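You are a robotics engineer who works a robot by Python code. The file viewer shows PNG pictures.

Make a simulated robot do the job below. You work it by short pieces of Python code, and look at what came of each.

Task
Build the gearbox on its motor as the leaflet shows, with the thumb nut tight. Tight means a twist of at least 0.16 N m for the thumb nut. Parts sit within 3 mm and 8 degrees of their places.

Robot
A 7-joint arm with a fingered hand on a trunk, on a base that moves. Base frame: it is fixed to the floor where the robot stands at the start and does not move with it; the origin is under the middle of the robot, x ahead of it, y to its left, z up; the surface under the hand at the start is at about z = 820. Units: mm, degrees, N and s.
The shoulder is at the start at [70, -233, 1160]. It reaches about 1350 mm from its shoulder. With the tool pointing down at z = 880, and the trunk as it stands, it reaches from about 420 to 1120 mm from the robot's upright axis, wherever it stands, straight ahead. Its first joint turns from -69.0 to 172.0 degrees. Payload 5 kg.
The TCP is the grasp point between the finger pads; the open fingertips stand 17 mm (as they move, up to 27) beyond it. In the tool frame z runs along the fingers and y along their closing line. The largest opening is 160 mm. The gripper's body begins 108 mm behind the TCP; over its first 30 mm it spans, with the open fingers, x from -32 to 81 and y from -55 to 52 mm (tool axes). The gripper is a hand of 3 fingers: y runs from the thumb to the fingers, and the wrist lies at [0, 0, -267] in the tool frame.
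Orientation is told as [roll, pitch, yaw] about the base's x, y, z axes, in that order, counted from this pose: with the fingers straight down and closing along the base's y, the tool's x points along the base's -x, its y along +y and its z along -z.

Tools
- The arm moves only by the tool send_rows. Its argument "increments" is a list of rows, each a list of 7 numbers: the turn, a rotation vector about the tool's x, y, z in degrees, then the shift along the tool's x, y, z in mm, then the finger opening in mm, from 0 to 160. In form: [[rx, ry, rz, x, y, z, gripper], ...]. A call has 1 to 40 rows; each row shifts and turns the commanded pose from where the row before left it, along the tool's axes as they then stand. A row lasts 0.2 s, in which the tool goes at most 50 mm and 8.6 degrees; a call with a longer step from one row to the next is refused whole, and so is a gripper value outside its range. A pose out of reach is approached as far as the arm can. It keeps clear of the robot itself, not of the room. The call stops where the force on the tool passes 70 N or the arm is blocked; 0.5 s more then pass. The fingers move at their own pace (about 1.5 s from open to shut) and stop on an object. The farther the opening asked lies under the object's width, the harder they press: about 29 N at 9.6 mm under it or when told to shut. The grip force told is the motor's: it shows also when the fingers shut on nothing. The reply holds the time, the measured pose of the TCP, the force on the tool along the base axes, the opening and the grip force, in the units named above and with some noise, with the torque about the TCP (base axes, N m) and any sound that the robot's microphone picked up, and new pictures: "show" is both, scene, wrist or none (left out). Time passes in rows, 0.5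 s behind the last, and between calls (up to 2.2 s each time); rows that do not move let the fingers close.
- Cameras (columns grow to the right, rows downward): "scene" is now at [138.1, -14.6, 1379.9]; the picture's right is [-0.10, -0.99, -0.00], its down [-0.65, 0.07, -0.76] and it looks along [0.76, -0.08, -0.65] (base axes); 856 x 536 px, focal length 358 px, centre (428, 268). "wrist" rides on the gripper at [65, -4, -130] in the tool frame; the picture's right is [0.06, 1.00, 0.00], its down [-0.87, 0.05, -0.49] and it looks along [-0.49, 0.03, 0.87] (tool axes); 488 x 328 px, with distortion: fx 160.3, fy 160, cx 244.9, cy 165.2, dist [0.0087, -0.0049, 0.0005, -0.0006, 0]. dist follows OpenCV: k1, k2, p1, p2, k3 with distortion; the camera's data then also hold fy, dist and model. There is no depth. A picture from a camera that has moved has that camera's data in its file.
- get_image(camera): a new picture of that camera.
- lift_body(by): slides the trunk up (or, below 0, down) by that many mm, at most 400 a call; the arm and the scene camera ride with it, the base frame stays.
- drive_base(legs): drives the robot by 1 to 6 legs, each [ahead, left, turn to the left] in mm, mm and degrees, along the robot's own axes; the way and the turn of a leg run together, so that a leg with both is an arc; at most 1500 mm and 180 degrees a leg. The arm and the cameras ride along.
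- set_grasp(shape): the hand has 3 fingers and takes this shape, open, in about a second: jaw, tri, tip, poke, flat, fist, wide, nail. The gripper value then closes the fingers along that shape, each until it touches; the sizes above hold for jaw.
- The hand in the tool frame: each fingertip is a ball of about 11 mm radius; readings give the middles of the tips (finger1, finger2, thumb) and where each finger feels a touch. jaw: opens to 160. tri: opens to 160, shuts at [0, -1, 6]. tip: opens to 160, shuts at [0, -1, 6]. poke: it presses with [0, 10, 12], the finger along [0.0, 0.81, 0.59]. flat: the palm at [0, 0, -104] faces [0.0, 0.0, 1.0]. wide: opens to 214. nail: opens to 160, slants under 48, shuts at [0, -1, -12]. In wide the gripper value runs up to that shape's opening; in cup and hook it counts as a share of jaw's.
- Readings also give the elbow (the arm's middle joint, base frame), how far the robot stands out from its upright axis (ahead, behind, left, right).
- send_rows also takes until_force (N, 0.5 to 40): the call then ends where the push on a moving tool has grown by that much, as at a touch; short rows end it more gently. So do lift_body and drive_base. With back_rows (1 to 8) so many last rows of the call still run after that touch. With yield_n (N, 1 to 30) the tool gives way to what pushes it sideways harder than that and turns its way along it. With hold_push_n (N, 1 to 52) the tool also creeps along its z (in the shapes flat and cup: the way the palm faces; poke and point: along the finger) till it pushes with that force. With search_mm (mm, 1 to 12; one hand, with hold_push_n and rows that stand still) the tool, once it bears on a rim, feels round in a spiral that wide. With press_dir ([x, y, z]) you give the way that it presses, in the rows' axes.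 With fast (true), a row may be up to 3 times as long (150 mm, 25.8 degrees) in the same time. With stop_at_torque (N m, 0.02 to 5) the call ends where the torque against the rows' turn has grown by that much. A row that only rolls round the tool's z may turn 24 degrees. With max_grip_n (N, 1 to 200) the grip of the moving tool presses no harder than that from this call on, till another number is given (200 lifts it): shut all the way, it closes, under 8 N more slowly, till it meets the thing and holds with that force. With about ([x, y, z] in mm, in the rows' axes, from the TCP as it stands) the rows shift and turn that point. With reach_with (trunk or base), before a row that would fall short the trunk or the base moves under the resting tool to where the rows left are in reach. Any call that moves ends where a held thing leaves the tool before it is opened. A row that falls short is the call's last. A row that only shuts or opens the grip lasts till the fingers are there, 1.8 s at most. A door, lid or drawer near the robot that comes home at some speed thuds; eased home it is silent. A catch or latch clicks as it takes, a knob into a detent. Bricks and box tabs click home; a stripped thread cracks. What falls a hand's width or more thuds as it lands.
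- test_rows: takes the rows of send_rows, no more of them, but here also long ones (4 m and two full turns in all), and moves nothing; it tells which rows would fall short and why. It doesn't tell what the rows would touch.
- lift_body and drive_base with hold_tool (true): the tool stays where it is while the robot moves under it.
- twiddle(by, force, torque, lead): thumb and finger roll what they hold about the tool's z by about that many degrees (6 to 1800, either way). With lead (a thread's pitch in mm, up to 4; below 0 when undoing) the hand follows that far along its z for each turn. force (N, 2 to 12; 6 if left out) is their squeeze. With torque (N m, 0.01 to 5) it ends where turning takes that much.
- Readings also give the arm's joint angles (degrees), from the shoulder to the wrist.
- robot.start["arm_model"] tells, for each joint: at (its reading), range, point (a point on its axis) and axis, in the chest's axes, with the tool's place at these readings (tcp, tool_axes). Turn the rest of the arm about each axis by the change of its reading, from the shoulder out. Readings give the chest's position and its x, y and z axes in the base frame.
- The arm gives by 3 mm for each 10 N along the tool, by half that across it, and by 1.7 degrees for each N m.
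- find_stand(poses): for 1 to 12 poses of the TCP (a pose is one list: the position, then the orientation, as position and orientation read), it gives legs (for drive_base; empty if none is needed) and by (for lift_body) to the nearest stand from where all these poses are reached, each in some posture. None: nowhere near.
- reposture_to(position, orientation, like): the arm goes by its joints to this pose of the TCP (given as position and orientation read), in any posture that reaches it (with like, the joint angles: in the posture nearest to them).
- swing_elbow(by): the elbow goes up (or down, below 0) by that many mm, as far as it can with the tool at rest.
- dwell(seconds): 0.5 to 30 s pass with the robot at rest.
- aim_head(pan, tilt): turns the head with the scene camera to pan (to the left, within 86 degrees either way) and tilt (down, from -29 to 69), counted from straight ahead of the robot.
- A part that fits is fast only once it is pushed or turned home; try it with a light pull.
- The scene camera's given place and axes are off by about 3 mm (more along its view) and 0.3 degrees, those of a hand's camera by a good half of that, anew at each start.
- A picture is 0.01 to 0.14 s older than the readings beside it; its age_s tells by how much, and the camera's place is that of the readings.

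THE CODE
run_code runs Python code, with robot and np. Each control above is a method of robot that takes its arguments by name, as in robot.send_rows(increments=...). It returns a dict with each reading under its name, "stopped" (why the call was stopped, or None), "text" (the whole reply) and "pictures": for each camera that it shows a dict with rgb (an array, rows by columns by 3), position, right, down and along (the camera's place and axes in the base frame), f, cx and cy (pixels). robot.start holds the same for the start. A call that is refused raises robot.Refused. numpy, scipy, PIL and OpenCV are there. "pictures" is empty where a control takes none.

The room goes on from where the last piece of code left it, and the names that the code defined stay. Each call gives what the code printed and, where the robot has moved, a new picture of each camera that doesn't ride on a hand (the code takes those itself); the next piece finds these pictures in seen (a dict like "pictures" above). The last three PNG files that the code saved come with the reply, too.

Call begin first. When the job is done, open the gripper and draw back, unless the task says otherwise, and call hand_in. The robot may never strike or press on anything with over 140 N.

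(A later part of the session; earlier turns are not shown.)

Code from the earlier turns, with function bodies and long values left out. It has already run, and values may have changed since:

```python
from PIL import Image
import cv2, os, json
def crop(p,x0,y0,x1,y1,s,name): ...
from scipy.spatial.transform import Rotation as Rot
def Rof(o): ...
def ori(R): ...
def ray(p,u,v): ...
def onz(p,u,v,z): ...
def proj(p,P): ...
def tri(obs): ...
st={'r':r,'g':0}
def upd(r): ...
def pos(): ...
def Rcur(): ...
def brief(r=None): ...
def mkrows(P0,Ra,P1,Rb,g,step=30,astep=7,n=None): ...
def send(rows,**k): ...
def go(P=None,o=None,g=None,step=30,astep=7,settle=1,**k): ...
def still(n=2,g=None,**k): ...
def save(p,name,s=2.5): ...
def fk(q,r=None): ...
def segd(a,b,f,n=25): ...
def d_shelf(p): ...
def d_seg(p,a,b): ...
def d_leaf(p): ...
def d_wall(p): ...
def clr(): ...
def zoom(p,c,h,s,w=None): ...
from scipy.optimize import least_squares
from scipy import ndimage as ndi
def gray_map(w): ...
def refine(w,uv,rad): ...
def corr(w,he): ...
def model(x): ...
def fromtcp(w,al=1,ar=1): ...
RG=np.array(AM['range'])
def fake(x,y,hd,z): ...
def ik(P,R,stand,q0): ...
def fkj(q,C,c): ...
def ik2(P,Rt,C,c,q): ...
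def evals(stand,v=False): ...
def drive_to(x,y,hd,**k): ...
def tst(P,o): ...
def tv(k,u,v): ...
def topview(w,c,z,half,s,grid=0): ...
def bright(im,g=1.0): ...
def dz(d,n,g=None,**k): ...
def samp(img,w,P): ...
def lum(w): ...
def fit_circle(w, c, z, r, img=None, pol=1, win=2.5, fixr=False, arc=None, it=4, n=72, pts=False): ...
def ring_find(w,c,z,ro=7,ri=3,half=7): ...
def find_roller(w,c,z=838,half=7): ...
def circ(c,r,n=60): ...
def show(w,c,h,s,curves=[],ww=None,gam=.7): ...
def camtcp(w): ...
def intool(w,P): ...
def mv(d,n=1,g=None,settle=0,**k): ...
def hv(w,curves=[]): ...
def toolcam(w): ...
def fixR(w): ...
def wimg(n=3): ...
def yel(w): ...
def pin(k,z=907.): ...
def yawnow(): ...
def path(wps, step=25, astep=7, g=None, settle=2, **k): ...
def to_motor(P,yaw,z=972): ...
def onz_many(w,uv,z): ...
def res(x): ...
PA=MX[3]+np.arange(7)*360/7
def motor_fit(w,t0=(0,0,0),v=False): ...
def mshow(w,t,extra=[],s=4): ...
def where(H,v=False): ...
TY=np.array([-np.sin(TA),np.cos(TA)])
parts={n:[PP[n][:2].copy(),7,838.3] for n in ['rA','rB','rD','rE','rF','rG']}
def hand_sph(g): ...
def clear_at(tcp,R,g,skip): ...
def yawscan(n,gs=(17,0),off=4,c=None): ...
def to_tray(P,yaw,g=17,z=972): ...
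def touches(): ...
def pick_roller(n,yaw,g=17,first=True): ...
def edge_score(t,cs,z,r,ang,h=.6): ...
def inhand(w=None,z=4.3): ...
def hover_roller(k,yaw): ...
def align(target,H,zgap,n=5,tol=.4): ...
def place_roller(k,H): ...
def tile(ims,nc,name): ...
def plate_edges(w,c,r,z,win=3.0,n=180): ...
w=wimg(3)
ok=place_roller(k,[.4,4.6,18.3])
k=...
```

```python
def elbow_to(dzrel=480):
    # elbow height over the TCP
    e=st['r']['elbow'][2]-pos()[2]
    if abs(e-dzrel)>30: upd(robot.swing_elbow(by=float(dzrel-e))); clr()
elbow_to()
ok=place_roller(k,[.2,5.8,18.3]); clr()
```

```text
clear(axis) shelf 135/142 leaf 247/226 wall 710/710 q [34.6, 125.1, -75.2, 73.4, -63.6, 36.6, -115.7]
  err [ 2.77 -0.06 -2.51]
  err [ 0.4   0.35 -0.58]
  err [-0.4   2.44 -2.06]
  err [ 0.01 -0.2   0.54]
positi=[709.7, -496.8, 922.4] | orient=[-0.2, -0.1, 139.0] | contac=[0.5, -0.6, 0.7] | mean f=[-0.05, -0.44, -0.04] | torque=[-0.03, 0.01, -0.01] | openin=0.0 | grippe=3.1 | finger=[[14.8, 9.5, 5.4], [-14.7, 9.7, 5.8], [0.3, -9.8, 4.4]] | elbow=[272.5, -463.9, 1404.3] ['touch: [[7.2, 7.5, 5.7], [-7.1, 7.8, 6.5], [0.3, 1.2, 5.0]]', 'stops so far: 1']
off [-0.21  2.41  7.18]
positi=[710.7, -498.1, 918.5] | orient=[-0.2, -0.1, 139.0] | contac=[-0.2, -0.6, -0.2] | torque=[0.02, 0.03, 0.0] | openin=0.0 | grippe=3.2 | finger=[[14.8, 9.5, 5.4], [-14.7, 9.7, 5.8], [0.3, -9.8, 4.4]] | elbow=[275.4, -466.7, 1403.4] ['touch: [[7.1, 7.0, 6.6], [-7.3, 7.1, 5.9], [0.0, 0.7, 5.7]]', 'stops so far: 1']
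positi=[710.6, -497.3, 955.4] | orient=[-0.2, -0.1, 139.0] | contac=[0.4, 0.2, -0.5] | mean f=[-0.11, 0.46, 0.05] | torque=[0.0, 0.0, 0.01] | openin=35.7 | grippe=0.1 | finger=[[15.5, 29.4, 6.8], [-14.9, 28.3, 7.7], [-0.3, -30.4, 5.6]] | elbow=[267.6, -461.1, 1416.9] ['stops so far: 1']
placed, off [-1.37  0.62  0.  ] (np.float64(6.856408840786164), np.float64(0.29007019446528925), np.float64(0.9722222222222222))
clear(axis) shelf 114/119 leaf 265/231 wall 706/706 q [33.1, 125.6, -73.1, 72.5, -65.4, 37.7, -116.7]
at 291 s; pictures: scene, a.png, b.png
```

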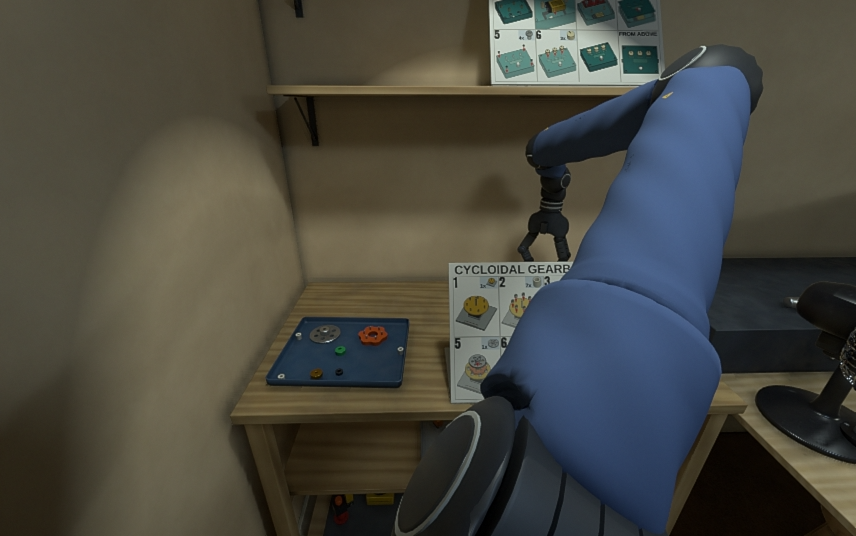

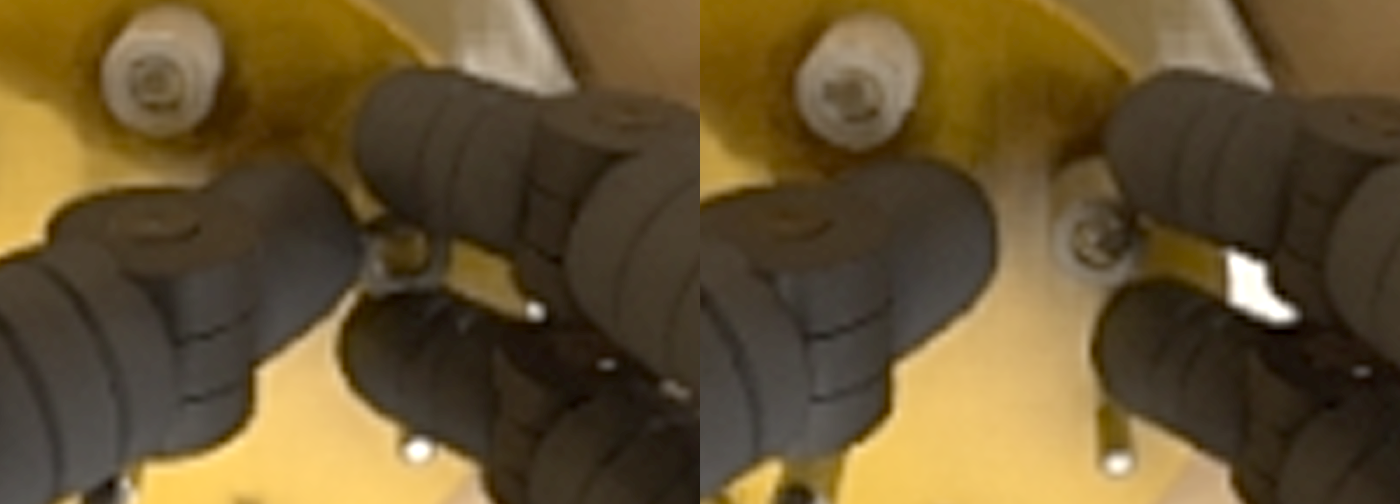

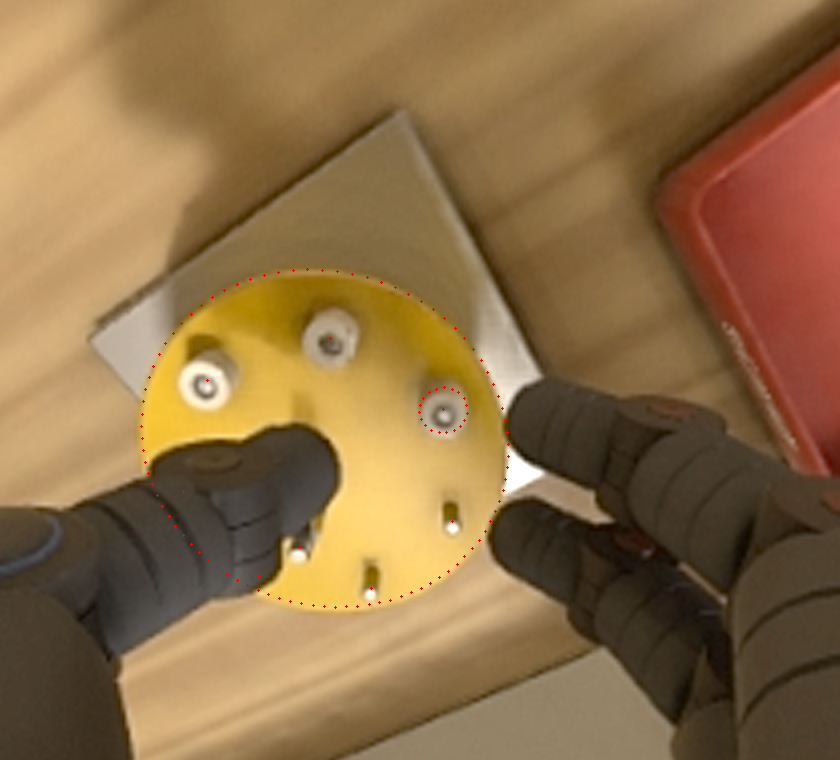

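```python
def Rth(yaw,phi=4): 
    R=Rof([0,0,yaw])@Rot.from_euler('x',-phi,degrees=True).as_matrix(); assert (R@[0,-1,0])[2]<0; return R
def to_tray(P,yaw,g=17,z=970):
    p=pos(); y0=yawnow()
    path([([p[0],p[1],max(p[2],min(z,968))],None)],step=12,settle=0)
    path([([700,-250,z],y0+(yaw-y0)*.3),([660,-80,z],y0+(yaw-y0)*.7)],g=min(g,40),step=30,settle=0)
    path([([max(P[0],560),min(max(P[1],0),60),930],yaw),([P[0],P[1],max(P[2],890)],yaw)],g=g,step=30)
    path([(P,yaw)],step=12,settle=3)
n='rD'; yaw=-78; R=Rth(yaw); c=np.r_[parts[n][0],838.]
P=c+[0,0,45]-R@[0,-70,5]; print(P)
to_tray(P,yaw,g=160); go(P,R,settle=4); brief(); clr()
w=wimg(4); o,i=find_roller(w,c); print(o,intool(w,o[0]))
def sph(w,c,r):
    d=c-w['position']; D=np.linalg.norm(d); d/=D; a=np.cross(d,[1,0,0]); a/=np.linalg.norm(a); b=np.cross(d,a); t=np.linspace(0,2*np.pi,40)[:,None]
    return c+r*(a*np.cos(t)+b*np.sin(t))
TH=np.array(st['r']['fingertips'][2]); t=toolcam(w)
tile([show(w,o[0],45,7,[circ(o[0],7,30)]),show(t,TH,22,14,[sph(t,TH,11.5)])],2,'a.png')
```

```text
[611.38 -49.49 892.87]
positi=[612.0, -49.1, 893.3] | orient=[4.3, -0.1, -77.7] | contac=[0.4, -0.5, -0.7] | mean f=[0.21, 0.07, -0.2] | torque=[-0.01, 0.0, -0.02] | openin=159.2 | grippe=0.0 | finger=[[14.8, 90.8, 7.1], [-15.2, 91.0, 5.4], [0.2, -91.6, 5.1]] | elbow=[341.0, -380.2, 1405.8] ['stops so far: 1']
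clear(axis) shelf 240/240 leaf 205/144 wall 325/324 q [18.9, 118.3, -37.6, 109.5, -63.5, 15.7, 150.2]
(array([544.17, -64.45, 838.  ]), np.float64(7.26748980497729), np.float64(0.09936155802460611), np.float64(0.7361111111111112)) [  1.11 -72.86  51.05]
at 302 s; pictures: scene, a.png
```

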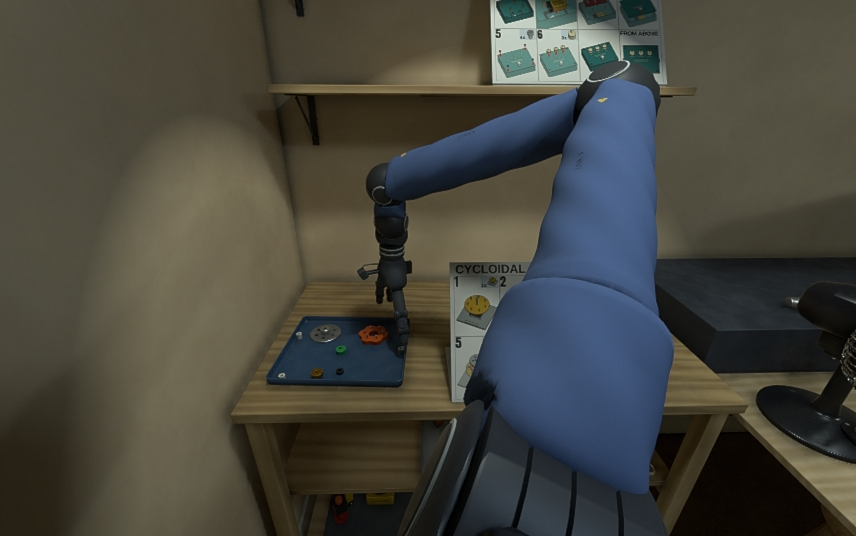

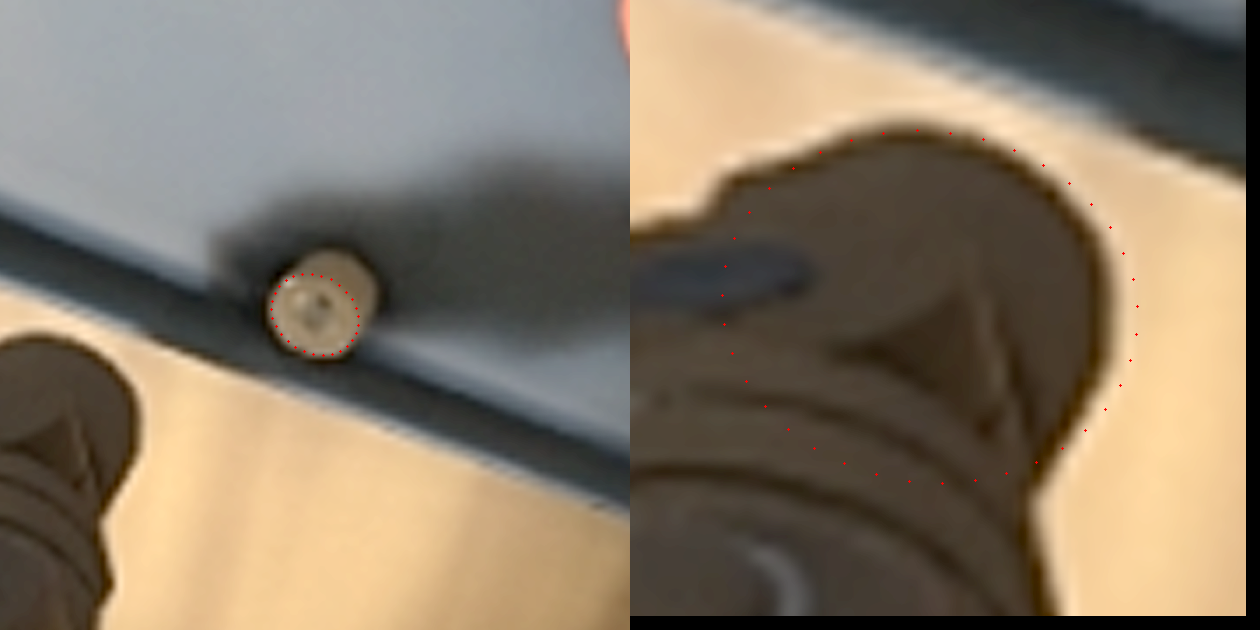

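```python
TH=np.array([0.3,-92.7,5])
def thumb_on(w,c,bias):
    tp=camtcp(w)+w['R']@TH; d=np.r_[c[:2]+bias,856]-tp
    mv([d[0],d[1],0],3); mv([0,0,d[2]],5,settle=2); brief()
    r=mv([0,0,-13],16,until_force=1.5); still(2); brief(); print('ball centre',pos()+Rcur()@TH)
def drag(d,f=2.5,step=2):
    n=int(np.ceil(np.linalg.norm(d)/step)); r=mv([d[0],d[1],0],n,settle=1,hold_push_n=f); brief(); print('ball centre',pos()+Rcur()@TH)
thumb_on(w,o[0],0.7*TY)
w=wimg(3); a=show(toolcam(w),TH+[0,0,15],30,8)
tile([a],1,'a.png')
```

```text
positi=[634.7, -43.2, 867.2] | orient=[4.3, -0.1, -77.7] | contac=[-1.0, -0.5, -0.2] | mean f=[-0.12, 0.0, 0.36] | torque=[0.03, -0.02, 0.02] | openin=159.2 | grippe=0.1 | finger=[[14.8, 90.8, 7.1], [-15.2, 91.0, 5.4], [0.2, -91.6, 5.1]] | elbow=[363.2, -370.2, 1383.8] ['stops so far: 1']
positi=[635.0, -42.9, 859.2] | orient=[3.9, 0.0, -77.6] | contac=[-0.5, 0.4, 1.3] | mean f=[0.05, -0.19, 1.34] | torque=[-0.02, 0.11, 0.0] | openin=159.5 | grippe=0.1 | finger=[[14.8, 90.8, 7.1], [-15.2, 91.0, 5.4], [0.2, -91.6, 5.1]] | elbow=[366.7, -371.4, 1377.8] ['touch: [-, -, [0.3, -92.9, 15.1]]', 'stops so far: 1']
ball centre [544.94 -62.39 847.91]
at 308 s; pictures: scene, a.png
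```

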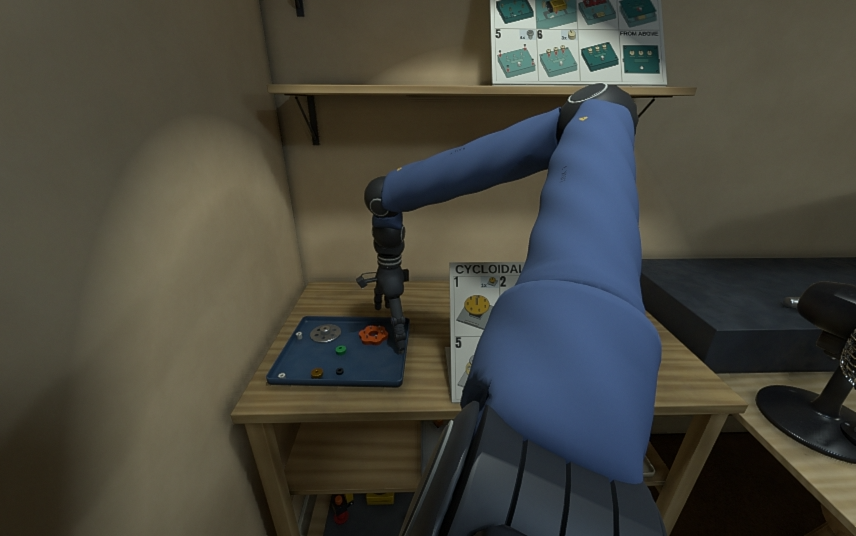

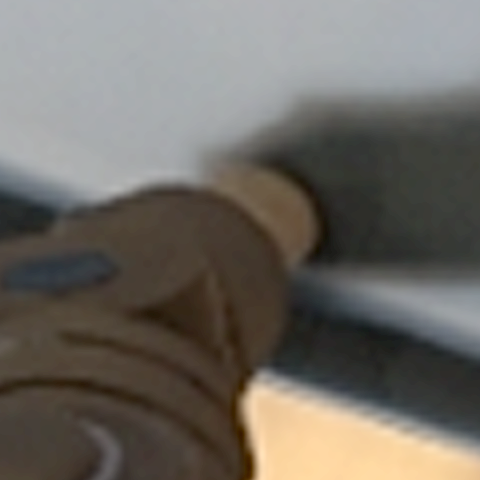

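```python
still(3,hold_push_n=2.5); brief(); b=show(toolcam(wimg(3)),TH+[0,0,15],30,8)
drag(TY*6,step=1); c_=show(toolcam(wimg(3)),TH+[0,0,15],30,8)
tile([a,b,c_],3,'a.png')
```

```text
positi=[635.2, -43.9, 859.5] | orient=[3.9, 0.0, -77.6] | contac=[0.0, -0.9, 1.6] | mean f=[-0.11, 0.04, 1.69] | torque=[-0.04, 0.16, 0.0] | openin=159.5 | grippe=0.1 | finger=[[14.8, 90.8, 7.1], [-15.2, 91.0, 5.4], [0.2, -91.6, 5.1]] | elbow=[365.0, -374.2, 1377.8] ['touch: [-, -, [1.3, -93.2, 15.4]]', 'stops so far: 1']
positi=[636.1, -39.8, 858.9] | orient=[3.7, -0.1, -77.5] | contac=[-0.8, -1.2, 2.8] | torque=[-0.07, 0.29, 0.05] | openin=159.7 | grippe=0.0 | finger=[[14.8, 90.8, 7.1], [-15.2, 91.0, 5.4], [0.2, -91.6, 5.1]] | elbow=[370.0, -366.9, 1371.8] ['touch: [-, -, [1.4, -92.3, 14.9]]', 'stops so far: 1']
ball centre [546.04 -59.48 847.93]
at 311 s; pictures: scene, a.png
```

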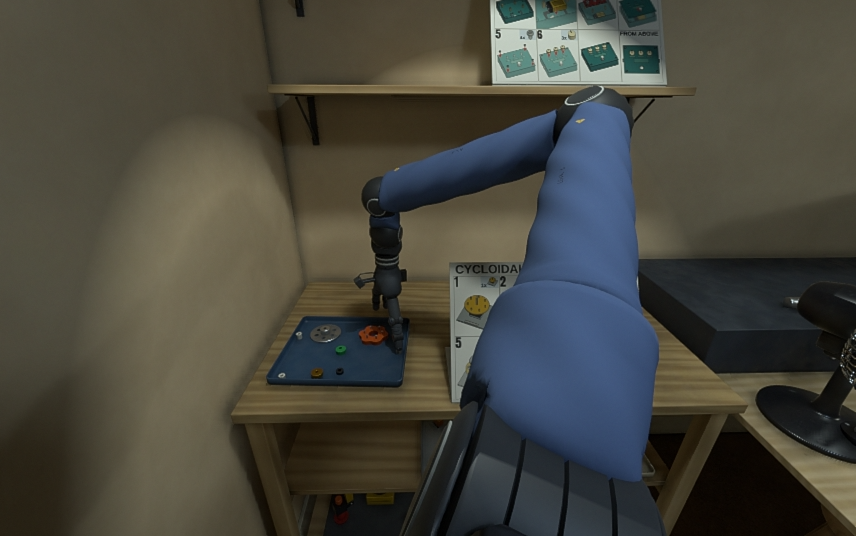

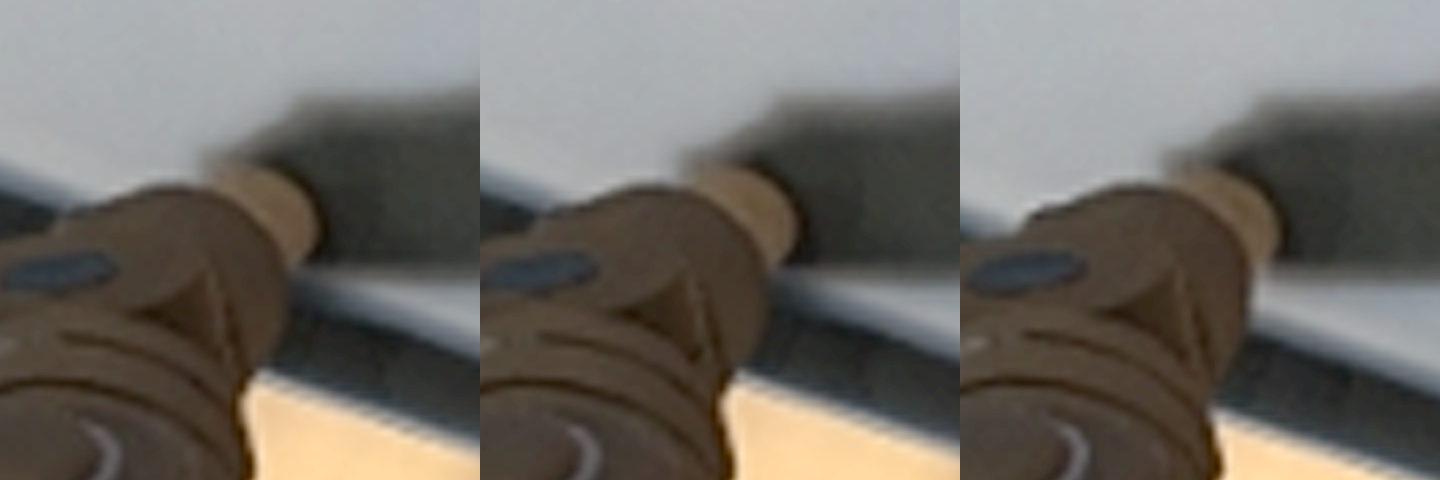

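```python
def tv_(): return show(toolcam(wimg(3)),TH+[0,0,15],30,8)
drag(np.array([0,10.]),step=1); a=tv_()
drag(np.array([-3,24.]),step=1.2); b=tv_()
tp=pos()+Rcur()@TH
mv([0,0,10],5); mv(np.r_[(Rcur()@[0,-22,0])[:2],28],4,settle=2)
w=wimg(4); o,i=find_roller(w,tp); print(o); parts[n][0]=o[0][:2]
tile([a,b,show(w,o[0],30,8,[circ(o[0],7,30)])],3,'a.png'); yawscan(n)
```

```text
positi=[635.7, -27.5, 859.2] | orient=[3.9, -0.1, -77.7] | contac=[0.2, -0.3, 1.0] | torque=[-0.03, 0.17, 0.02] | openin=158.4 | grippe=0.1 | finger=[[14.8, 90.8, 7.1], [-15.2, 91.0, 5.4], [-0.8, -92.0, 3.8]] | elbow=[373.2, -365.0, 1368.9] ['touch: [-, -, [0.8, -92.8, 14.9]]', 'stops so far: 1']
ball centre [545.61 -46.86 847.91]
positi=[632.5, -3.7, 858.9] | orient=[4.0, -0.2, -77.8] | contac=[-0.2, 0.0, 1.8] | torque=[0.0, 0.13, 0.0] | openin=159.9 | grippe=0.0 | finger=[[14.8, 90.8, 7.1], [-15.2, 91.0, 5.4], [0.7, -91.4, 5.5]] | elbow=[385.3, -354.0, 1354.1] ['touch: [-, -, [-5.8, -93.3, 13.1]]', 'stops so far: 1']
ball centre [542.4  -22.91 847.44]
(array([544.73, -30.85, 838.  ]), np.float64(7.766220725836426), np.float64(0.5069705742373216), np.float64(0.5416666666666666))
rD -90:-2disc -80:-1disc -70:0disc -60:1disc -50:-1disc -40:-2disc -30:-1disc -20:0disc -10:3rim 0:3rim 10:3rim 20:4rim 30:6rim 40:9rim 50:13rim 60:15disc 70:10disc 80:6disc 90:4disc 100:2disc 110:2disc 120:1rim 130:-0rim 140:-1rim 150:-1rim 160:-0rim 170:1rim 180:0rim 190:-1rim
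at 321 s; pictures: scene, a.png
```

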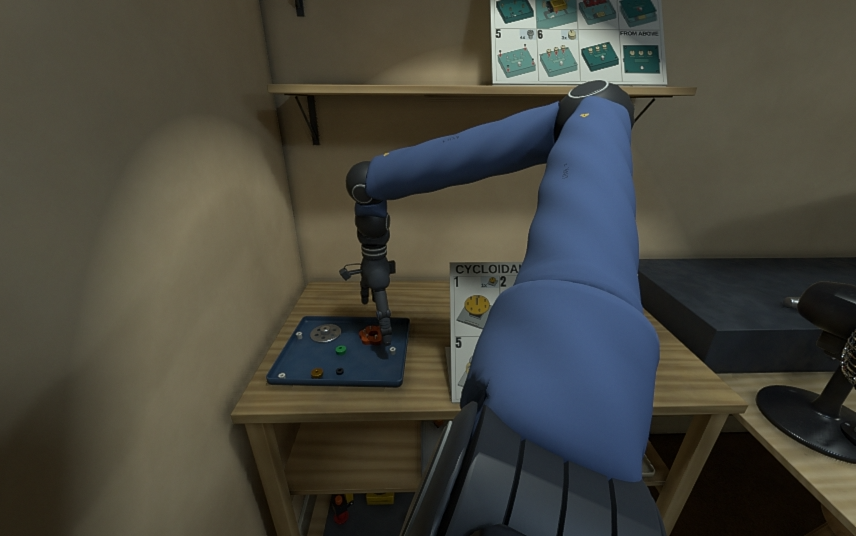

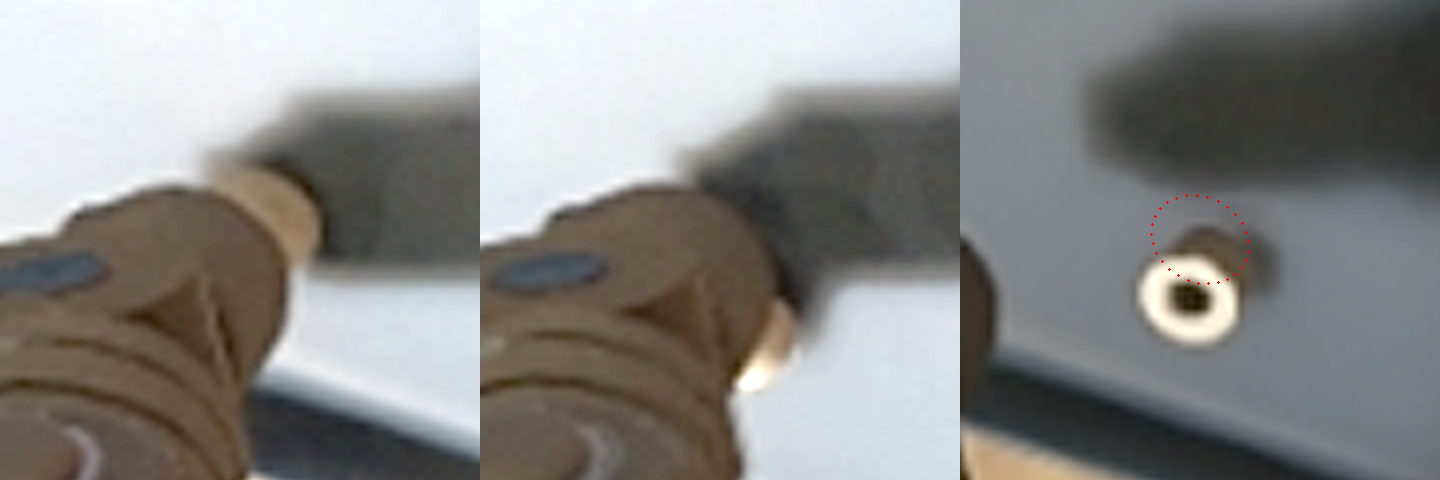

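```python
o,i=find_roller(w,[545,-40,838],half=9); print(o); parts[n][0]=o[0][:2]; yawscan(n)
Image.fromarray(show(w,o[0],30,8,[circ(o[0],7,30),circ(o[0]-[0,0,14],7,30)])).save('a.png')
```

```text
(array([544.05, -41.05, 838.  ]), np.float64(6.91985501660365), np.float64(0.09883022368922267), np.float64(1.0))
rD -90:2disc -80:2disc -70:3disc -60:2rim -50:-0rim -40:-3rim -30:-5rim -20:-6rim -10:-6rim 0:-6rim 10:-5rim 20:-3rim 30:-1rim 40:2rim 50:5rim 60:9rim 70:8rim 80:6rim 90:2rim 100:-1rim 110:-4rim 120:-5rim 130:-6rim 140:-6rim 150:-6rim 160:-5rim 170:-5rim 180:-5rim 190:-6rim
at 321 s; pictures: a.png
```

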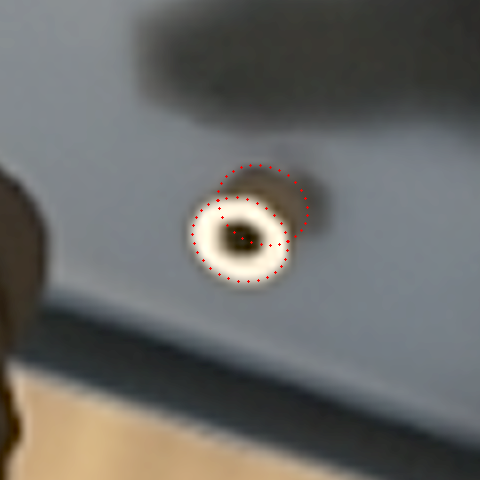

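```python
go(pos()+[0,0,10],[0,0,-78],g=17,settle=5); path([([555,-25,895],65)],g=17)
pick_roller('rD',65,first=False); assert touches()==3; del parts['rD']; os.replace('a.png','b.png')
def to_motor(P,yaw,z=970):
    p=pos(); y0=yawnow()
    path([([p[0],p[1],max(p[2],885)],None)],step=12,settle=0)
    path([([max(p[0],570),min(max(p[1],0),60),930],None),([660,-80,z],y0+(yaw-y0)*.3),([690,-250,z-10],y0+(yaw-y0)*.8)],settle=1)
    elbow_to(470)
    path([([700,-330,z],yaw),([P[0],P[1],z],yaw)])
k=4; c=hover_roller(k,PA[k]-90+35)
```

```text
clear(axis) shelf 286/292 leaf 192/134 wall 321/321 q [7.4, 126.0, -38.7, 116.5, -48.8, 19.5, 15.9]
roller (array([546.23, -41.2 , 838.  ]), np.float64(6.930295221833089), np.float64(0.10958468460214821), np.float64(1.0)) [ 2.08  2.34 25.31]
positi=[549.4, -44.8, 843.1] | orient=[-0.2, -0.2, 64.8] | contac=[0.7, -0.7, 0.8] | torque=[-0.04, -0.02, -0.01] | openin=15.7 | grippe=0.0 | finger=[[14.6, 18.5, 7.2], [-14.6, 18.7, 6.3], [-0.1, -19.5, 5.0]] | elbow=[337.6, -325.8, 1466.0] | stoppe=stopped in row 8: the force on the tool changed by as much as was asked; the commanded pose now lies on the row's line, as far along as the tool got ['touch: [-, -, [1.5, -22.6, 18.9]]', 'stops so far: 1', "stopped in row 8: the force on the tool changed by as much as was asked; the commanded pose now lies on the row's line, as far along as the tool got"]
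positi=[548.9, -44.9, 842.8] | orient=[-0.2, -0.1, 65.0] | contac=[1.6, 0.1, 4.7] | mean f=[0.63, -0.1, 3.24] | torque=[-0.02, -0.07, -0.02] | openin=17.2 | grippe=0.0 | finger=[[14.7, 19.2, 6.9], [-14.6, 18.7, 6.3], [0.5, -20.3, 5.2]] | elbow=[337.6, -325.8, 1466.0] ['touch: [[18.1, 16.7, 18.8], -, [1.5, -23.5, 18.6]]', 'stops so far: 1']
before closing (array([-0.63,  4.39,  4.3 ]), np.float64(7.059921770933477), np.float64(0.0936784082749269), np.float64(1.0))
positi=[549.1, -44.3, 842.8] | orient=[-0.2, -0.1, 64.9] | contac=[0.4, -0.3, 4.7] | mean f=[0.45, -0.46, 4.89] | torque=[-0.04, -0.03, 0.01] | openin=0.0 | grippe=3.5 | finger=[[13.9, 8.5, 6.0], [-15.5, 10.1, 6.9], [0.3, -12.1, 4.4]] | elbow=[337.6, -325.8, 1466.0] ['touch: [[9.3, 6.7, 9.4], [-9.2, 7.3, 10.1], [0.9, -6.8, 10.6]]', 'stops so far: 1']
positi=[549.4, -45.3, 852.8] | orient=[-0.1, -0.1, 64.9] | contac=[-0.1, 0.0, -0.4] | mean f=[0.2, 0.0, -0.26] | torque=[0.01, 0.0, 0.01] | openin=0.0 | grippe=2.9 | finger=[[14.9, 8.8, 7.6], [-15.5, 10.1, 6.9], [-0.3, -11.1, 4.4]] | elbow=[330.6, -330.0, 1470.0] ['touch: [[6.2, 5.9, 6.1], [-7.6, 7.1, 5.3], [0.7, -1.1, 5.0]]', 'stops so far: 1']
in hand [0.4 4.7] top [0.2 4.8] bottom [0.5 4.2]
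in hand [0.4 4.7]
clear(axis) shelf 125/125 leaf 264/181 wall 238/510 q [-53.5, 147.0, -90.8, 91.0, 67.7, 29.1, -27.4]
clear(axis) shelf 117/117 leaf 274/193 wall 426/742 q [-39.6, 130.5, -104.7, 79.4, 68.4, 34.3, -55.5]
positi=[672.1, -479.7, 932.0] | orient=[-0.2, -0.2, 157.3] | contac=[0.3, -1.0, 0.6] | mean f=[0.38, -0.11, 0.11] | torque=[0.03, 0.01, -0.01] | openin=0.0 | grippe=3.2 | finger=[[15.3, 9.7, 5.9], [-15.5, 10.1, 6.9], [-0.3, -11.1, 4.4]] | elbow=[426.6, -125.6, 1411.5] ['touch: [[7.5, 5.9, 5.9], [-6.5, 7.1, 5.8], [0.0, -1.9, 6.2]]', 'stops so far: 1']
in hand [0.5 5.1] top [0.4 5.2] bottom [0.6 4.9]
motor_fit [-0.7   0.91  0.48] 107 res 0.17
at 350 s; pictures: scene, b.png, a.png
```

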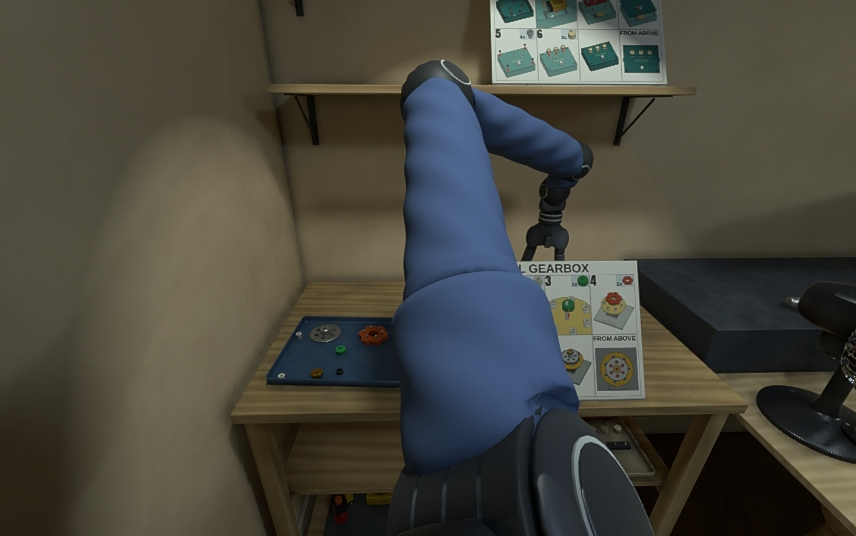

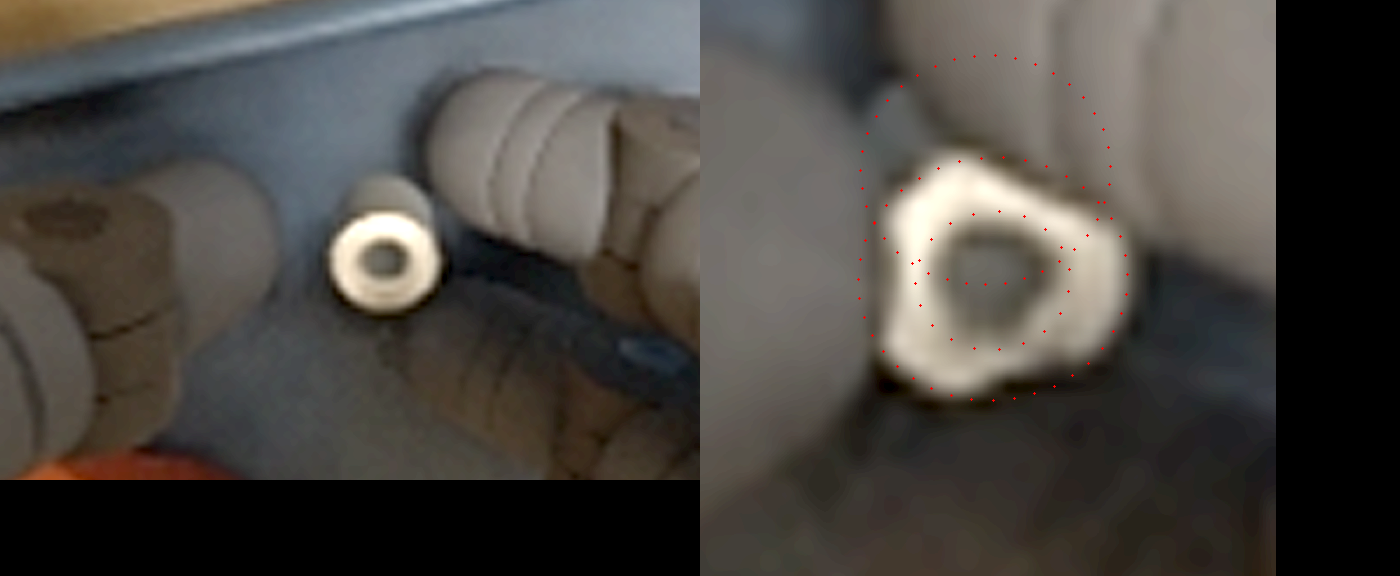

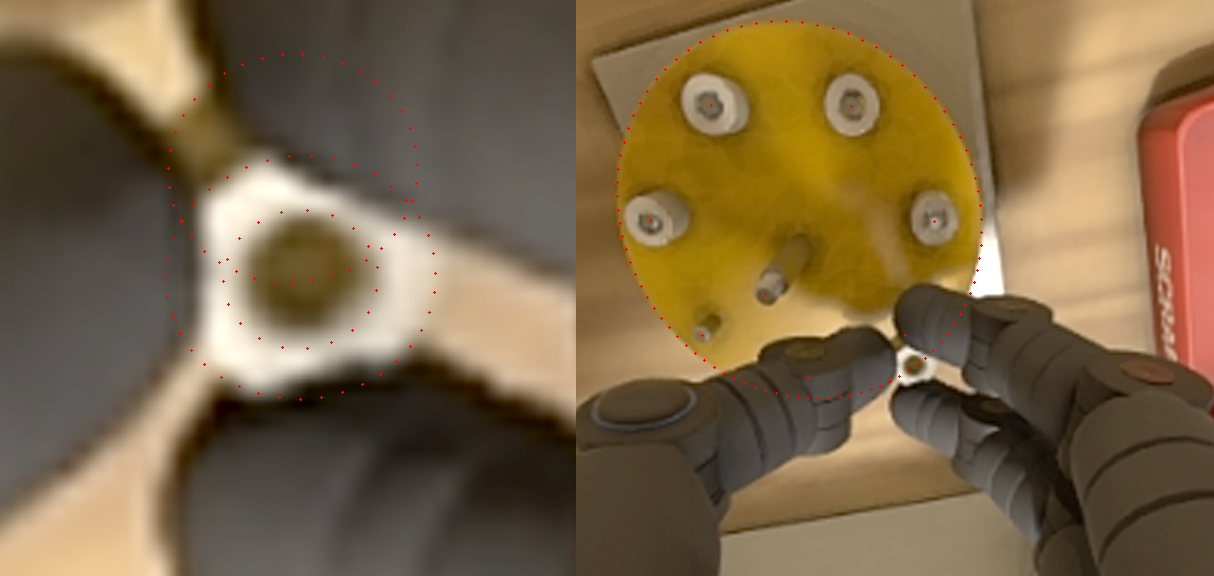

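```python
ok=place_roller(k,[.5,5.0,18.3]); clr(); print(st['r']['text'])
C=np.array(st['r']['chest axes']).T; cc=np.array(st['r']['chest position'])
def nullpath(q,P,Rt,q5s):
    out=[];q=np.array(q,float)
    for v in q5s:
        def f(x):
            qq=np.r_[x[:4],v,x[4:]]; pts,ax,T=fkj(qq,C,cc); return np.r_[pts[7]-P,Rot.from_matrix(T@Rt.T).as_rotvec(degrees=True)*5]
        s=least_squares(f,np.r_[q[:4],q[5:]]); q=np.r_[s.x[:4],v,s.x[4:]]; pts,ax,T=fkj(q,C,cc); out.append(q)
        print(q.round(),pts[3].round(),'shelf %.0f leaf %.0f marg %.0f'%(segd(pts[3],pts[4],d_shelf),segd(pts[3],pts[4],d_leaf),np.min(np.minimum(q-RG[:,0],RG[:,1]-q))))
    return out
nullpath(st['r']['joint angles'],np.array([660,-340,925]),Rof([0,0,90]),np.arange(68,-70,-17));
```

```text
err [ 2.47  1.39 -3.55]
  err [-0.05 -0.6  -0.62]
  err [-0.06 -0.45 -0.6 ]
  err [-0.38  0.06  0.37]
positi=[676.4, -478.6, 921.8] | orient=[-0.2, -0.2, 157.3] | contac=[-0.6, 0.8, 0.2] | mean f=[-0.23, 0.17, -0.07] | torque=[-0.01, 0.02, 0.0] | openin=0.0 | grippe=2.7 | finger=[[15.3, 9.7, 5.9], [-14.9, 9.8, 6.0], [-0.3, -11.1, 4.4]] | elbow=[428.3, -125.2, 1404.9] ['touch: [[7.7, 5.7, 6.2], [-7.0, 7.5, 6.0], [0.1, -2.1, 6.2]]', 'stops so far: 1']
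off [ 0.27 -0.51  8.27]
positi=[676.5, -477.9, 917.3] | orient=[-0.2, -0.2, 157.3] | contac=[0.2, 0.5, -0.2] | torque=[0.0, 0.01, 0.02] | openin=0.0 | grippe=2.8 | finger=[[15.3, 9.7, 5.9], [-14.8, 8.3, 5.7], [-0.3, -11.1, 4.4]] | elbow=[428.1, -128.4, 1402.7] ['touch: [[6.6, 6.2, 5.9], [-6.8, 7.6, 5.8], [0.2, -0.8, 5.4]]', 'stops so far: 1']
positi=[676.5, -477.8, 954.7] | orient=[-0.2, -0.2, 157.3] | contac=[-0.6, -0.1, 0.2] | mean f=[0.18, -0.12, 0.16] | torque=[0.01, 0.0, 0.01] | openin=35.9 | grippe=0.2 | finger=[[15.4, 28.6, 5.6], [-15.6, 28.0, 5.7], [-0.5, -30.3, 5.8]] | elbow=[418.3, -125.3, 1422.4] ['stops so far: 1']
placed, off [-0.41 -0.1   0.  ] (np.float64(6.805542316330778), np.float64(0.09740248419631481), np.float64(1.0))
clear(axis) shelf 129/129 leaf 263/191 wall 422/740 q [-41.3, 130.0, -103.5, 79.7, 68.1, 32.9, -55.7]
time_s: 360.2
position: [676.5, -477.8, 954.7]
orientation: [-0.2, -0.2, 157.3]
contact_force: [-0.6, -0.1, 0.2]
mean force: [0.18, -0.12, 0.16]
torque: [0.01, 0.0, 0.01]
opening: 35.9
gripper_force: 0.2
shape: jaw
fingertips: [[15.4, 28.6, 5.6], [-15.6, 28.0, 5.7], [-0.5, -30.3, 5.8]]
joint angles: [-41.3, 130.0, -103.5, 79.7, 68.1, 32.9, -55.7]
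elbow: [418.3, -125.3, 1422.4]
joints allow a turn about the tool's z of: [310.0, -120.0]
trunk travel left (down, up): [-554.0, 386.0]
robot x, y, heading: [-318.7, -51.7, 61.9]
stands out: [387.0, 280.0, 280.0, 1167.0]
chest position: [-307.2, -51.6, 1165.1]
chest axes: [[0.4728, 0.8812, -0.0016], [-0.8811, 0.4728, 0.0072], [0.0071, -0.002, 1.0]]
head pan, tilt: [-70.0, 24.9]
stops so far: 1
[-54. 140. -94.  92.  68.  26.  14.] [ 424.    6. 1403.] shelf 160 leaf 233 marg 7
[-41. 141. -89.  94.  51.  33.   7.] [ 392.  -41. 1474.] shelf 169 leaf 222 marg 6
[-30. 141. -85.  96.  34.  38.  -1.] [ 361.  -98. 1521.] shelf 175 leaf 215 marg 6
[-19. 141. -80.  97.  17.  40.  -9.] [ 333. -160. 1549.] shelf 178 leaf 211 marg 6
[ -9. 139. -76.  97.   0.  41. -18.] [ 309. -226. 1558.] shelf 179 leaf 210 marg 8
[  1. 137. -73.  97. -17.  40. -27.] [ 290. -293. 1549.] shelf 178 leaf 213 marg 10
[ 12. 134. -70.  96. -34.  38. -35.] [ 276. -360. 1521.] shelf 173 leaf 218 marg 13
[ 24. 130. -67.  94. -51.  33. -43.] [ 268. -424. 1474.] shelf 166 leaf 227 marg 17
[ 39. 125. -66.  92. -68.  26. -50.] [ 266. -481. 1403.] shelf 155 leaf 231 marg 16
at 360 s; pictures: scene, a.png, b.png
```

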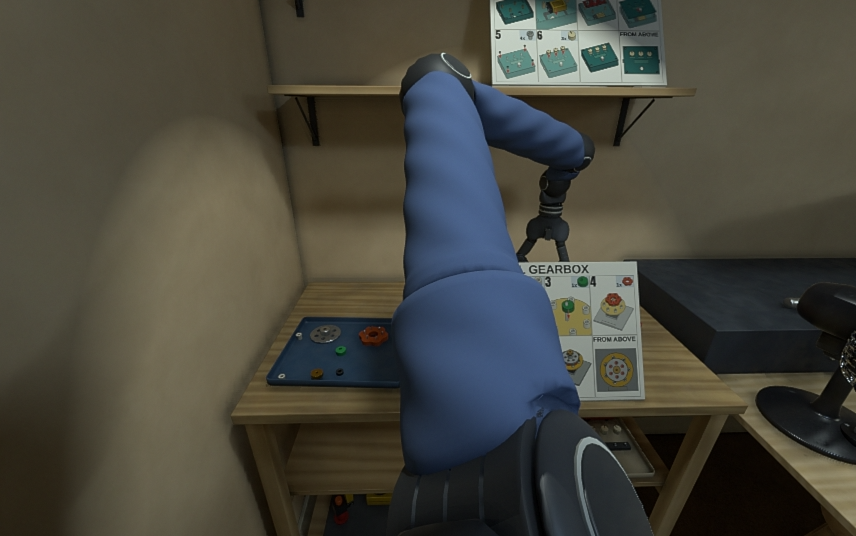

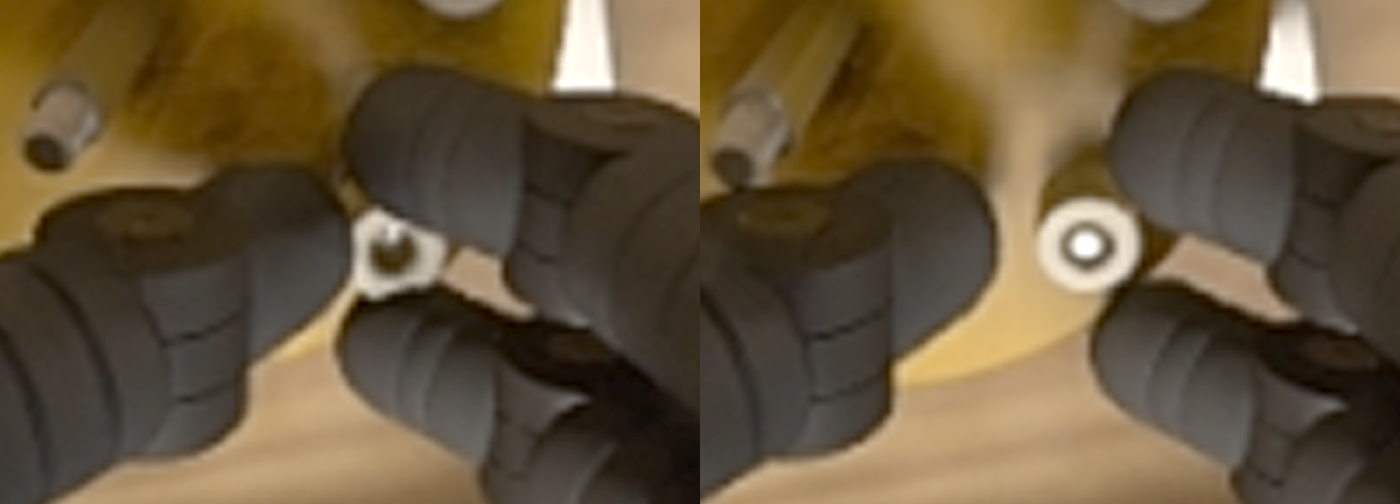

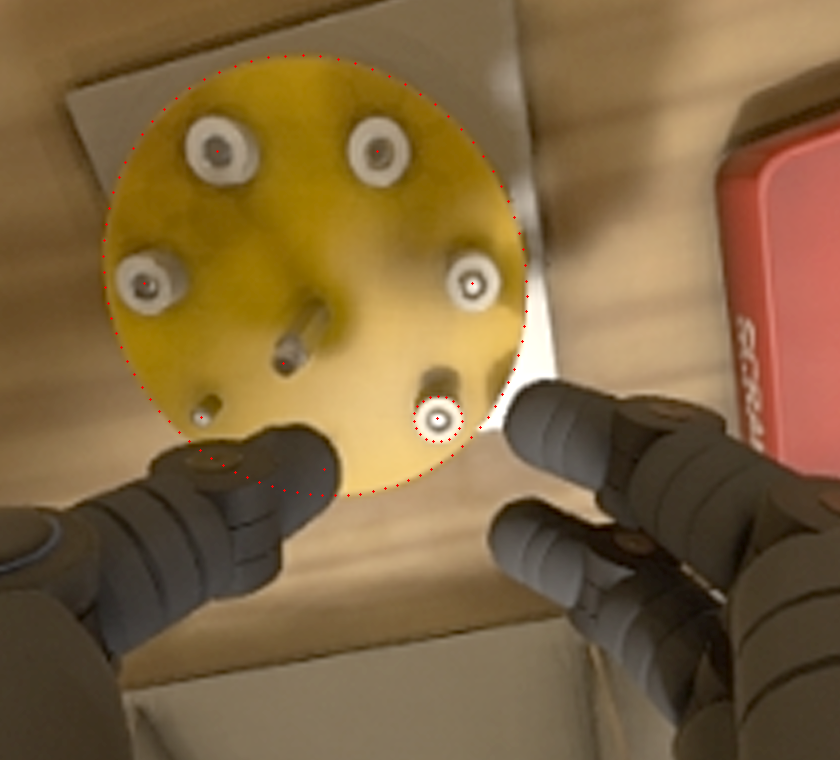

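```python
path([([676,-478,968],None),([660,-330,965],110),([660,-320,935],90)]); clr()
def elbow_q5(target,stepdeg=22):
    global C,cc
    C=np.array(st['r']['chest axes']).T; cc=np.array(st['r']['chest position'])
    q=np.array(st['r']['joint angles']); P=pos(); o=st['r']['orientation']
    pts,ax,T=fkj(q,C,cc); n=int(np.ceil(abs(target-q[4])/stepdeg))
    qs=nullpath(q,pts[7],T,np.linspace(q[4],target,n+1)[1:])
    for qq in qs:
        r=upd(robot.reposture_to(position=P.tolist(),orientation=o,like=qq.tolist())); print(r['position'],r['elbow'],r['joint angles'],r['stopped'])
        if r['stopped'] or abs(r['joint angles'][4]-qq[4])>15: break
elbow_q5(-66)
```

```text
clear(axis) shelf 165/166 leaf 227/151 wall 328/584 q [-40.0, 143.7, -88.3, 95.9, 49.3, 34.2, 7.1]
[-27. 144. -83.  98.  30.  39.  -2.] [ 341.  -95. 1540.] shelf 173 leaf 222 marg 3
[-16. 142. -78.  98.  11.  41. -11.] [ 311. -168. 1565.] shelf 176 leaf 218 marg 5
[ -5. 140. -73.  98.  -8.  41. -21.] [ 287. -245. 1567.] shelf 175 leaf 219 marg 7
[  7. 137. -69.  98. -28.  39. -30.] [ 271. -322. 1546.] shelf 171 leaf 223 marg 10
[ 19. 132. -65.  96. -47.  35. -39.] [ 262. -398. 1500.] shelf 162 leaf 231 marg 15
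[ 35. 127. -63.  94. -66.  28. -47.] [ 262. -466. 1425.] shelf 150 leaf 240 marg 18
[659.9, -319.2, 935.2] [338.3, -94.3, 1541.5] [-27.2, 143.5, -82.8, 97.5, 29.7, 38.7, -2.1] None
[659.8, -319.3, 934.7] [304.1, -173.2, 1570.8] [-14.6, 142.1, -77.2, 98.4, 8.4, 40.9, -12.4] None
[659.6, -318.9, 935.5] [281.8, -244.9, 1567.6] [-4.2, 140.0, -72.8, 98.5, -9.3, 40.9, -21.2] None
[659.4, -318.7, 935.6] [269.2, -318.1, 1548.8] [6.4, 136.8, -68.7, 97.5, -27.3, 39.7, -30.1] None
[658.9, -319.2, 934.3] [259.1, -394.7, 1501.4] [18.9, 132.5, -65.2, 96.3, -45.9, 35.0, -38.7] None
[658.9, -319.2, 933.8] [259.1, -458.1, 1434.5] [33.6, 127.2, -63.1, 94.2, -64.2, 28.0, -46.4] None
at 372 s; pictures: scene
```

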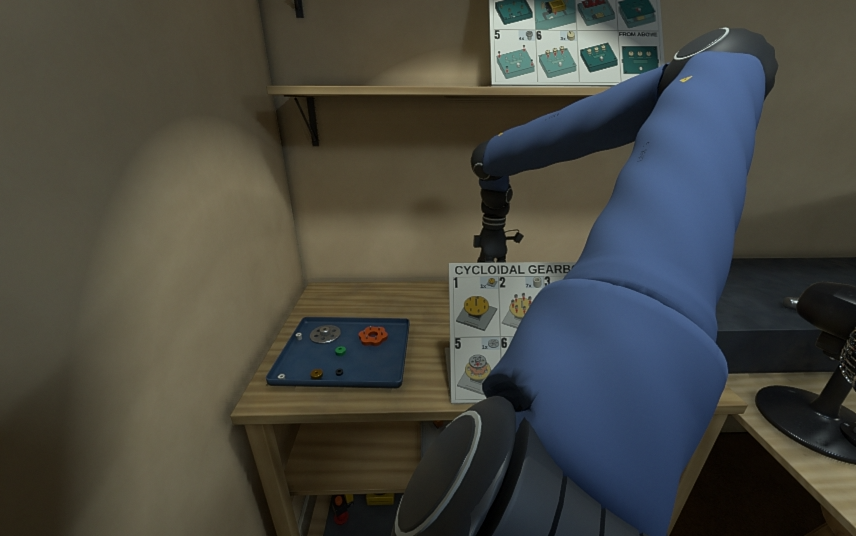

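```python
def elbow_fix():
    q5=st['r']['joint angles'][4]; e=st['r']['elbow'][2]-pos()[2]
    assert q5<-15, 'elbow near the top'
    if q5>-56: upd(robot.swing_elbow(by=-float(np.clip((q5+66)*3.2,20,130)))); clr()
    elif q5<-76: upd(robot.swing_elbow(by=40)); clr()
def turn(yaw,**k):
    while True:
        y=yawnow(); d=np.clip(yaw-y,-70,50); p=pos()
        if abs(d)<1: break
        path([(p,y+d)],settle=1,**k); elbow_fix()
        if abs(yaw-y-d)<1: break
def to_tray(P,yaw,g=17,z=968):
    p=pos()
    path([([p[0],p[1],z],None)],step=12,settle=0)
    path([([690,-250,z-8],None),([660,-80,z-8],None),([610,20,935],None)],g=min(g,40),step=30,settle=1); elbow_fix(); turn(yaw)
    path([([P[0],P[1],max(P[2],890)],yaw)],g=g,step=25,settle=1)
    path([(P,yaw)],step=12,settle=3)
def to_motor(P,yaw,z=968):
    p=pos()
    path([([p[0],p[1],max(p[2],885)],None)],step=12,settle=0)
    path([([610,20,920],None)],settle=1); elbow_fix(); turn(np.clip(yaw,-60,200))
    path([([660,-80,945],None),([690,-300,955],yaw)],settle=1); elbow_fix()
    path([([700,-350,z],yaw),([P[0],P[1],z],yaw)])
n='rG'; yaw=118; R=Rth(yaw); c=np.r_[parts[n][0],838.]
P=c+[0,0,45]-R@[0,-70,5]; print(P)
to_tray([560,120,900],yaw,g=160); clr(); brief()
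pts,T=fk(st['r']['joint angles']); print(pts[4:]-pts[7])
```

```text
[582.89 170.93 892.87]
clear(axis) shelf 274/277 leaf 283/294 wall 163/160 q [-10.7, 119.7, -6.1, 109.3, -62.9, 21.1, -30.1]
positi=[559.3, 120.5, 901.7] | orient=[-0.2, -0.2, 117.7] | contac=[0.8, -0.1, -0.2] | mean f=[-0.06, -0.24, -0.12] | torque=[0.0, 0.01, -0.03] | openin=159.6 | grippe=0.0 | finger=[[14.6, 91.6, 6.6], [-14.0, 89.4, 6.0], [0.2, -92.8, 4.6]] | elbow=[397.2, -251.9, 1425.1] ['stops so far: 1']
[[-36.62   0.05 354.35]
 [ -2.04  -1.08 266.71]
 [ -1.59  -0.83 211.71]
 [  0.     0.     0.  ]]
at 380 s; pictures: scene
```

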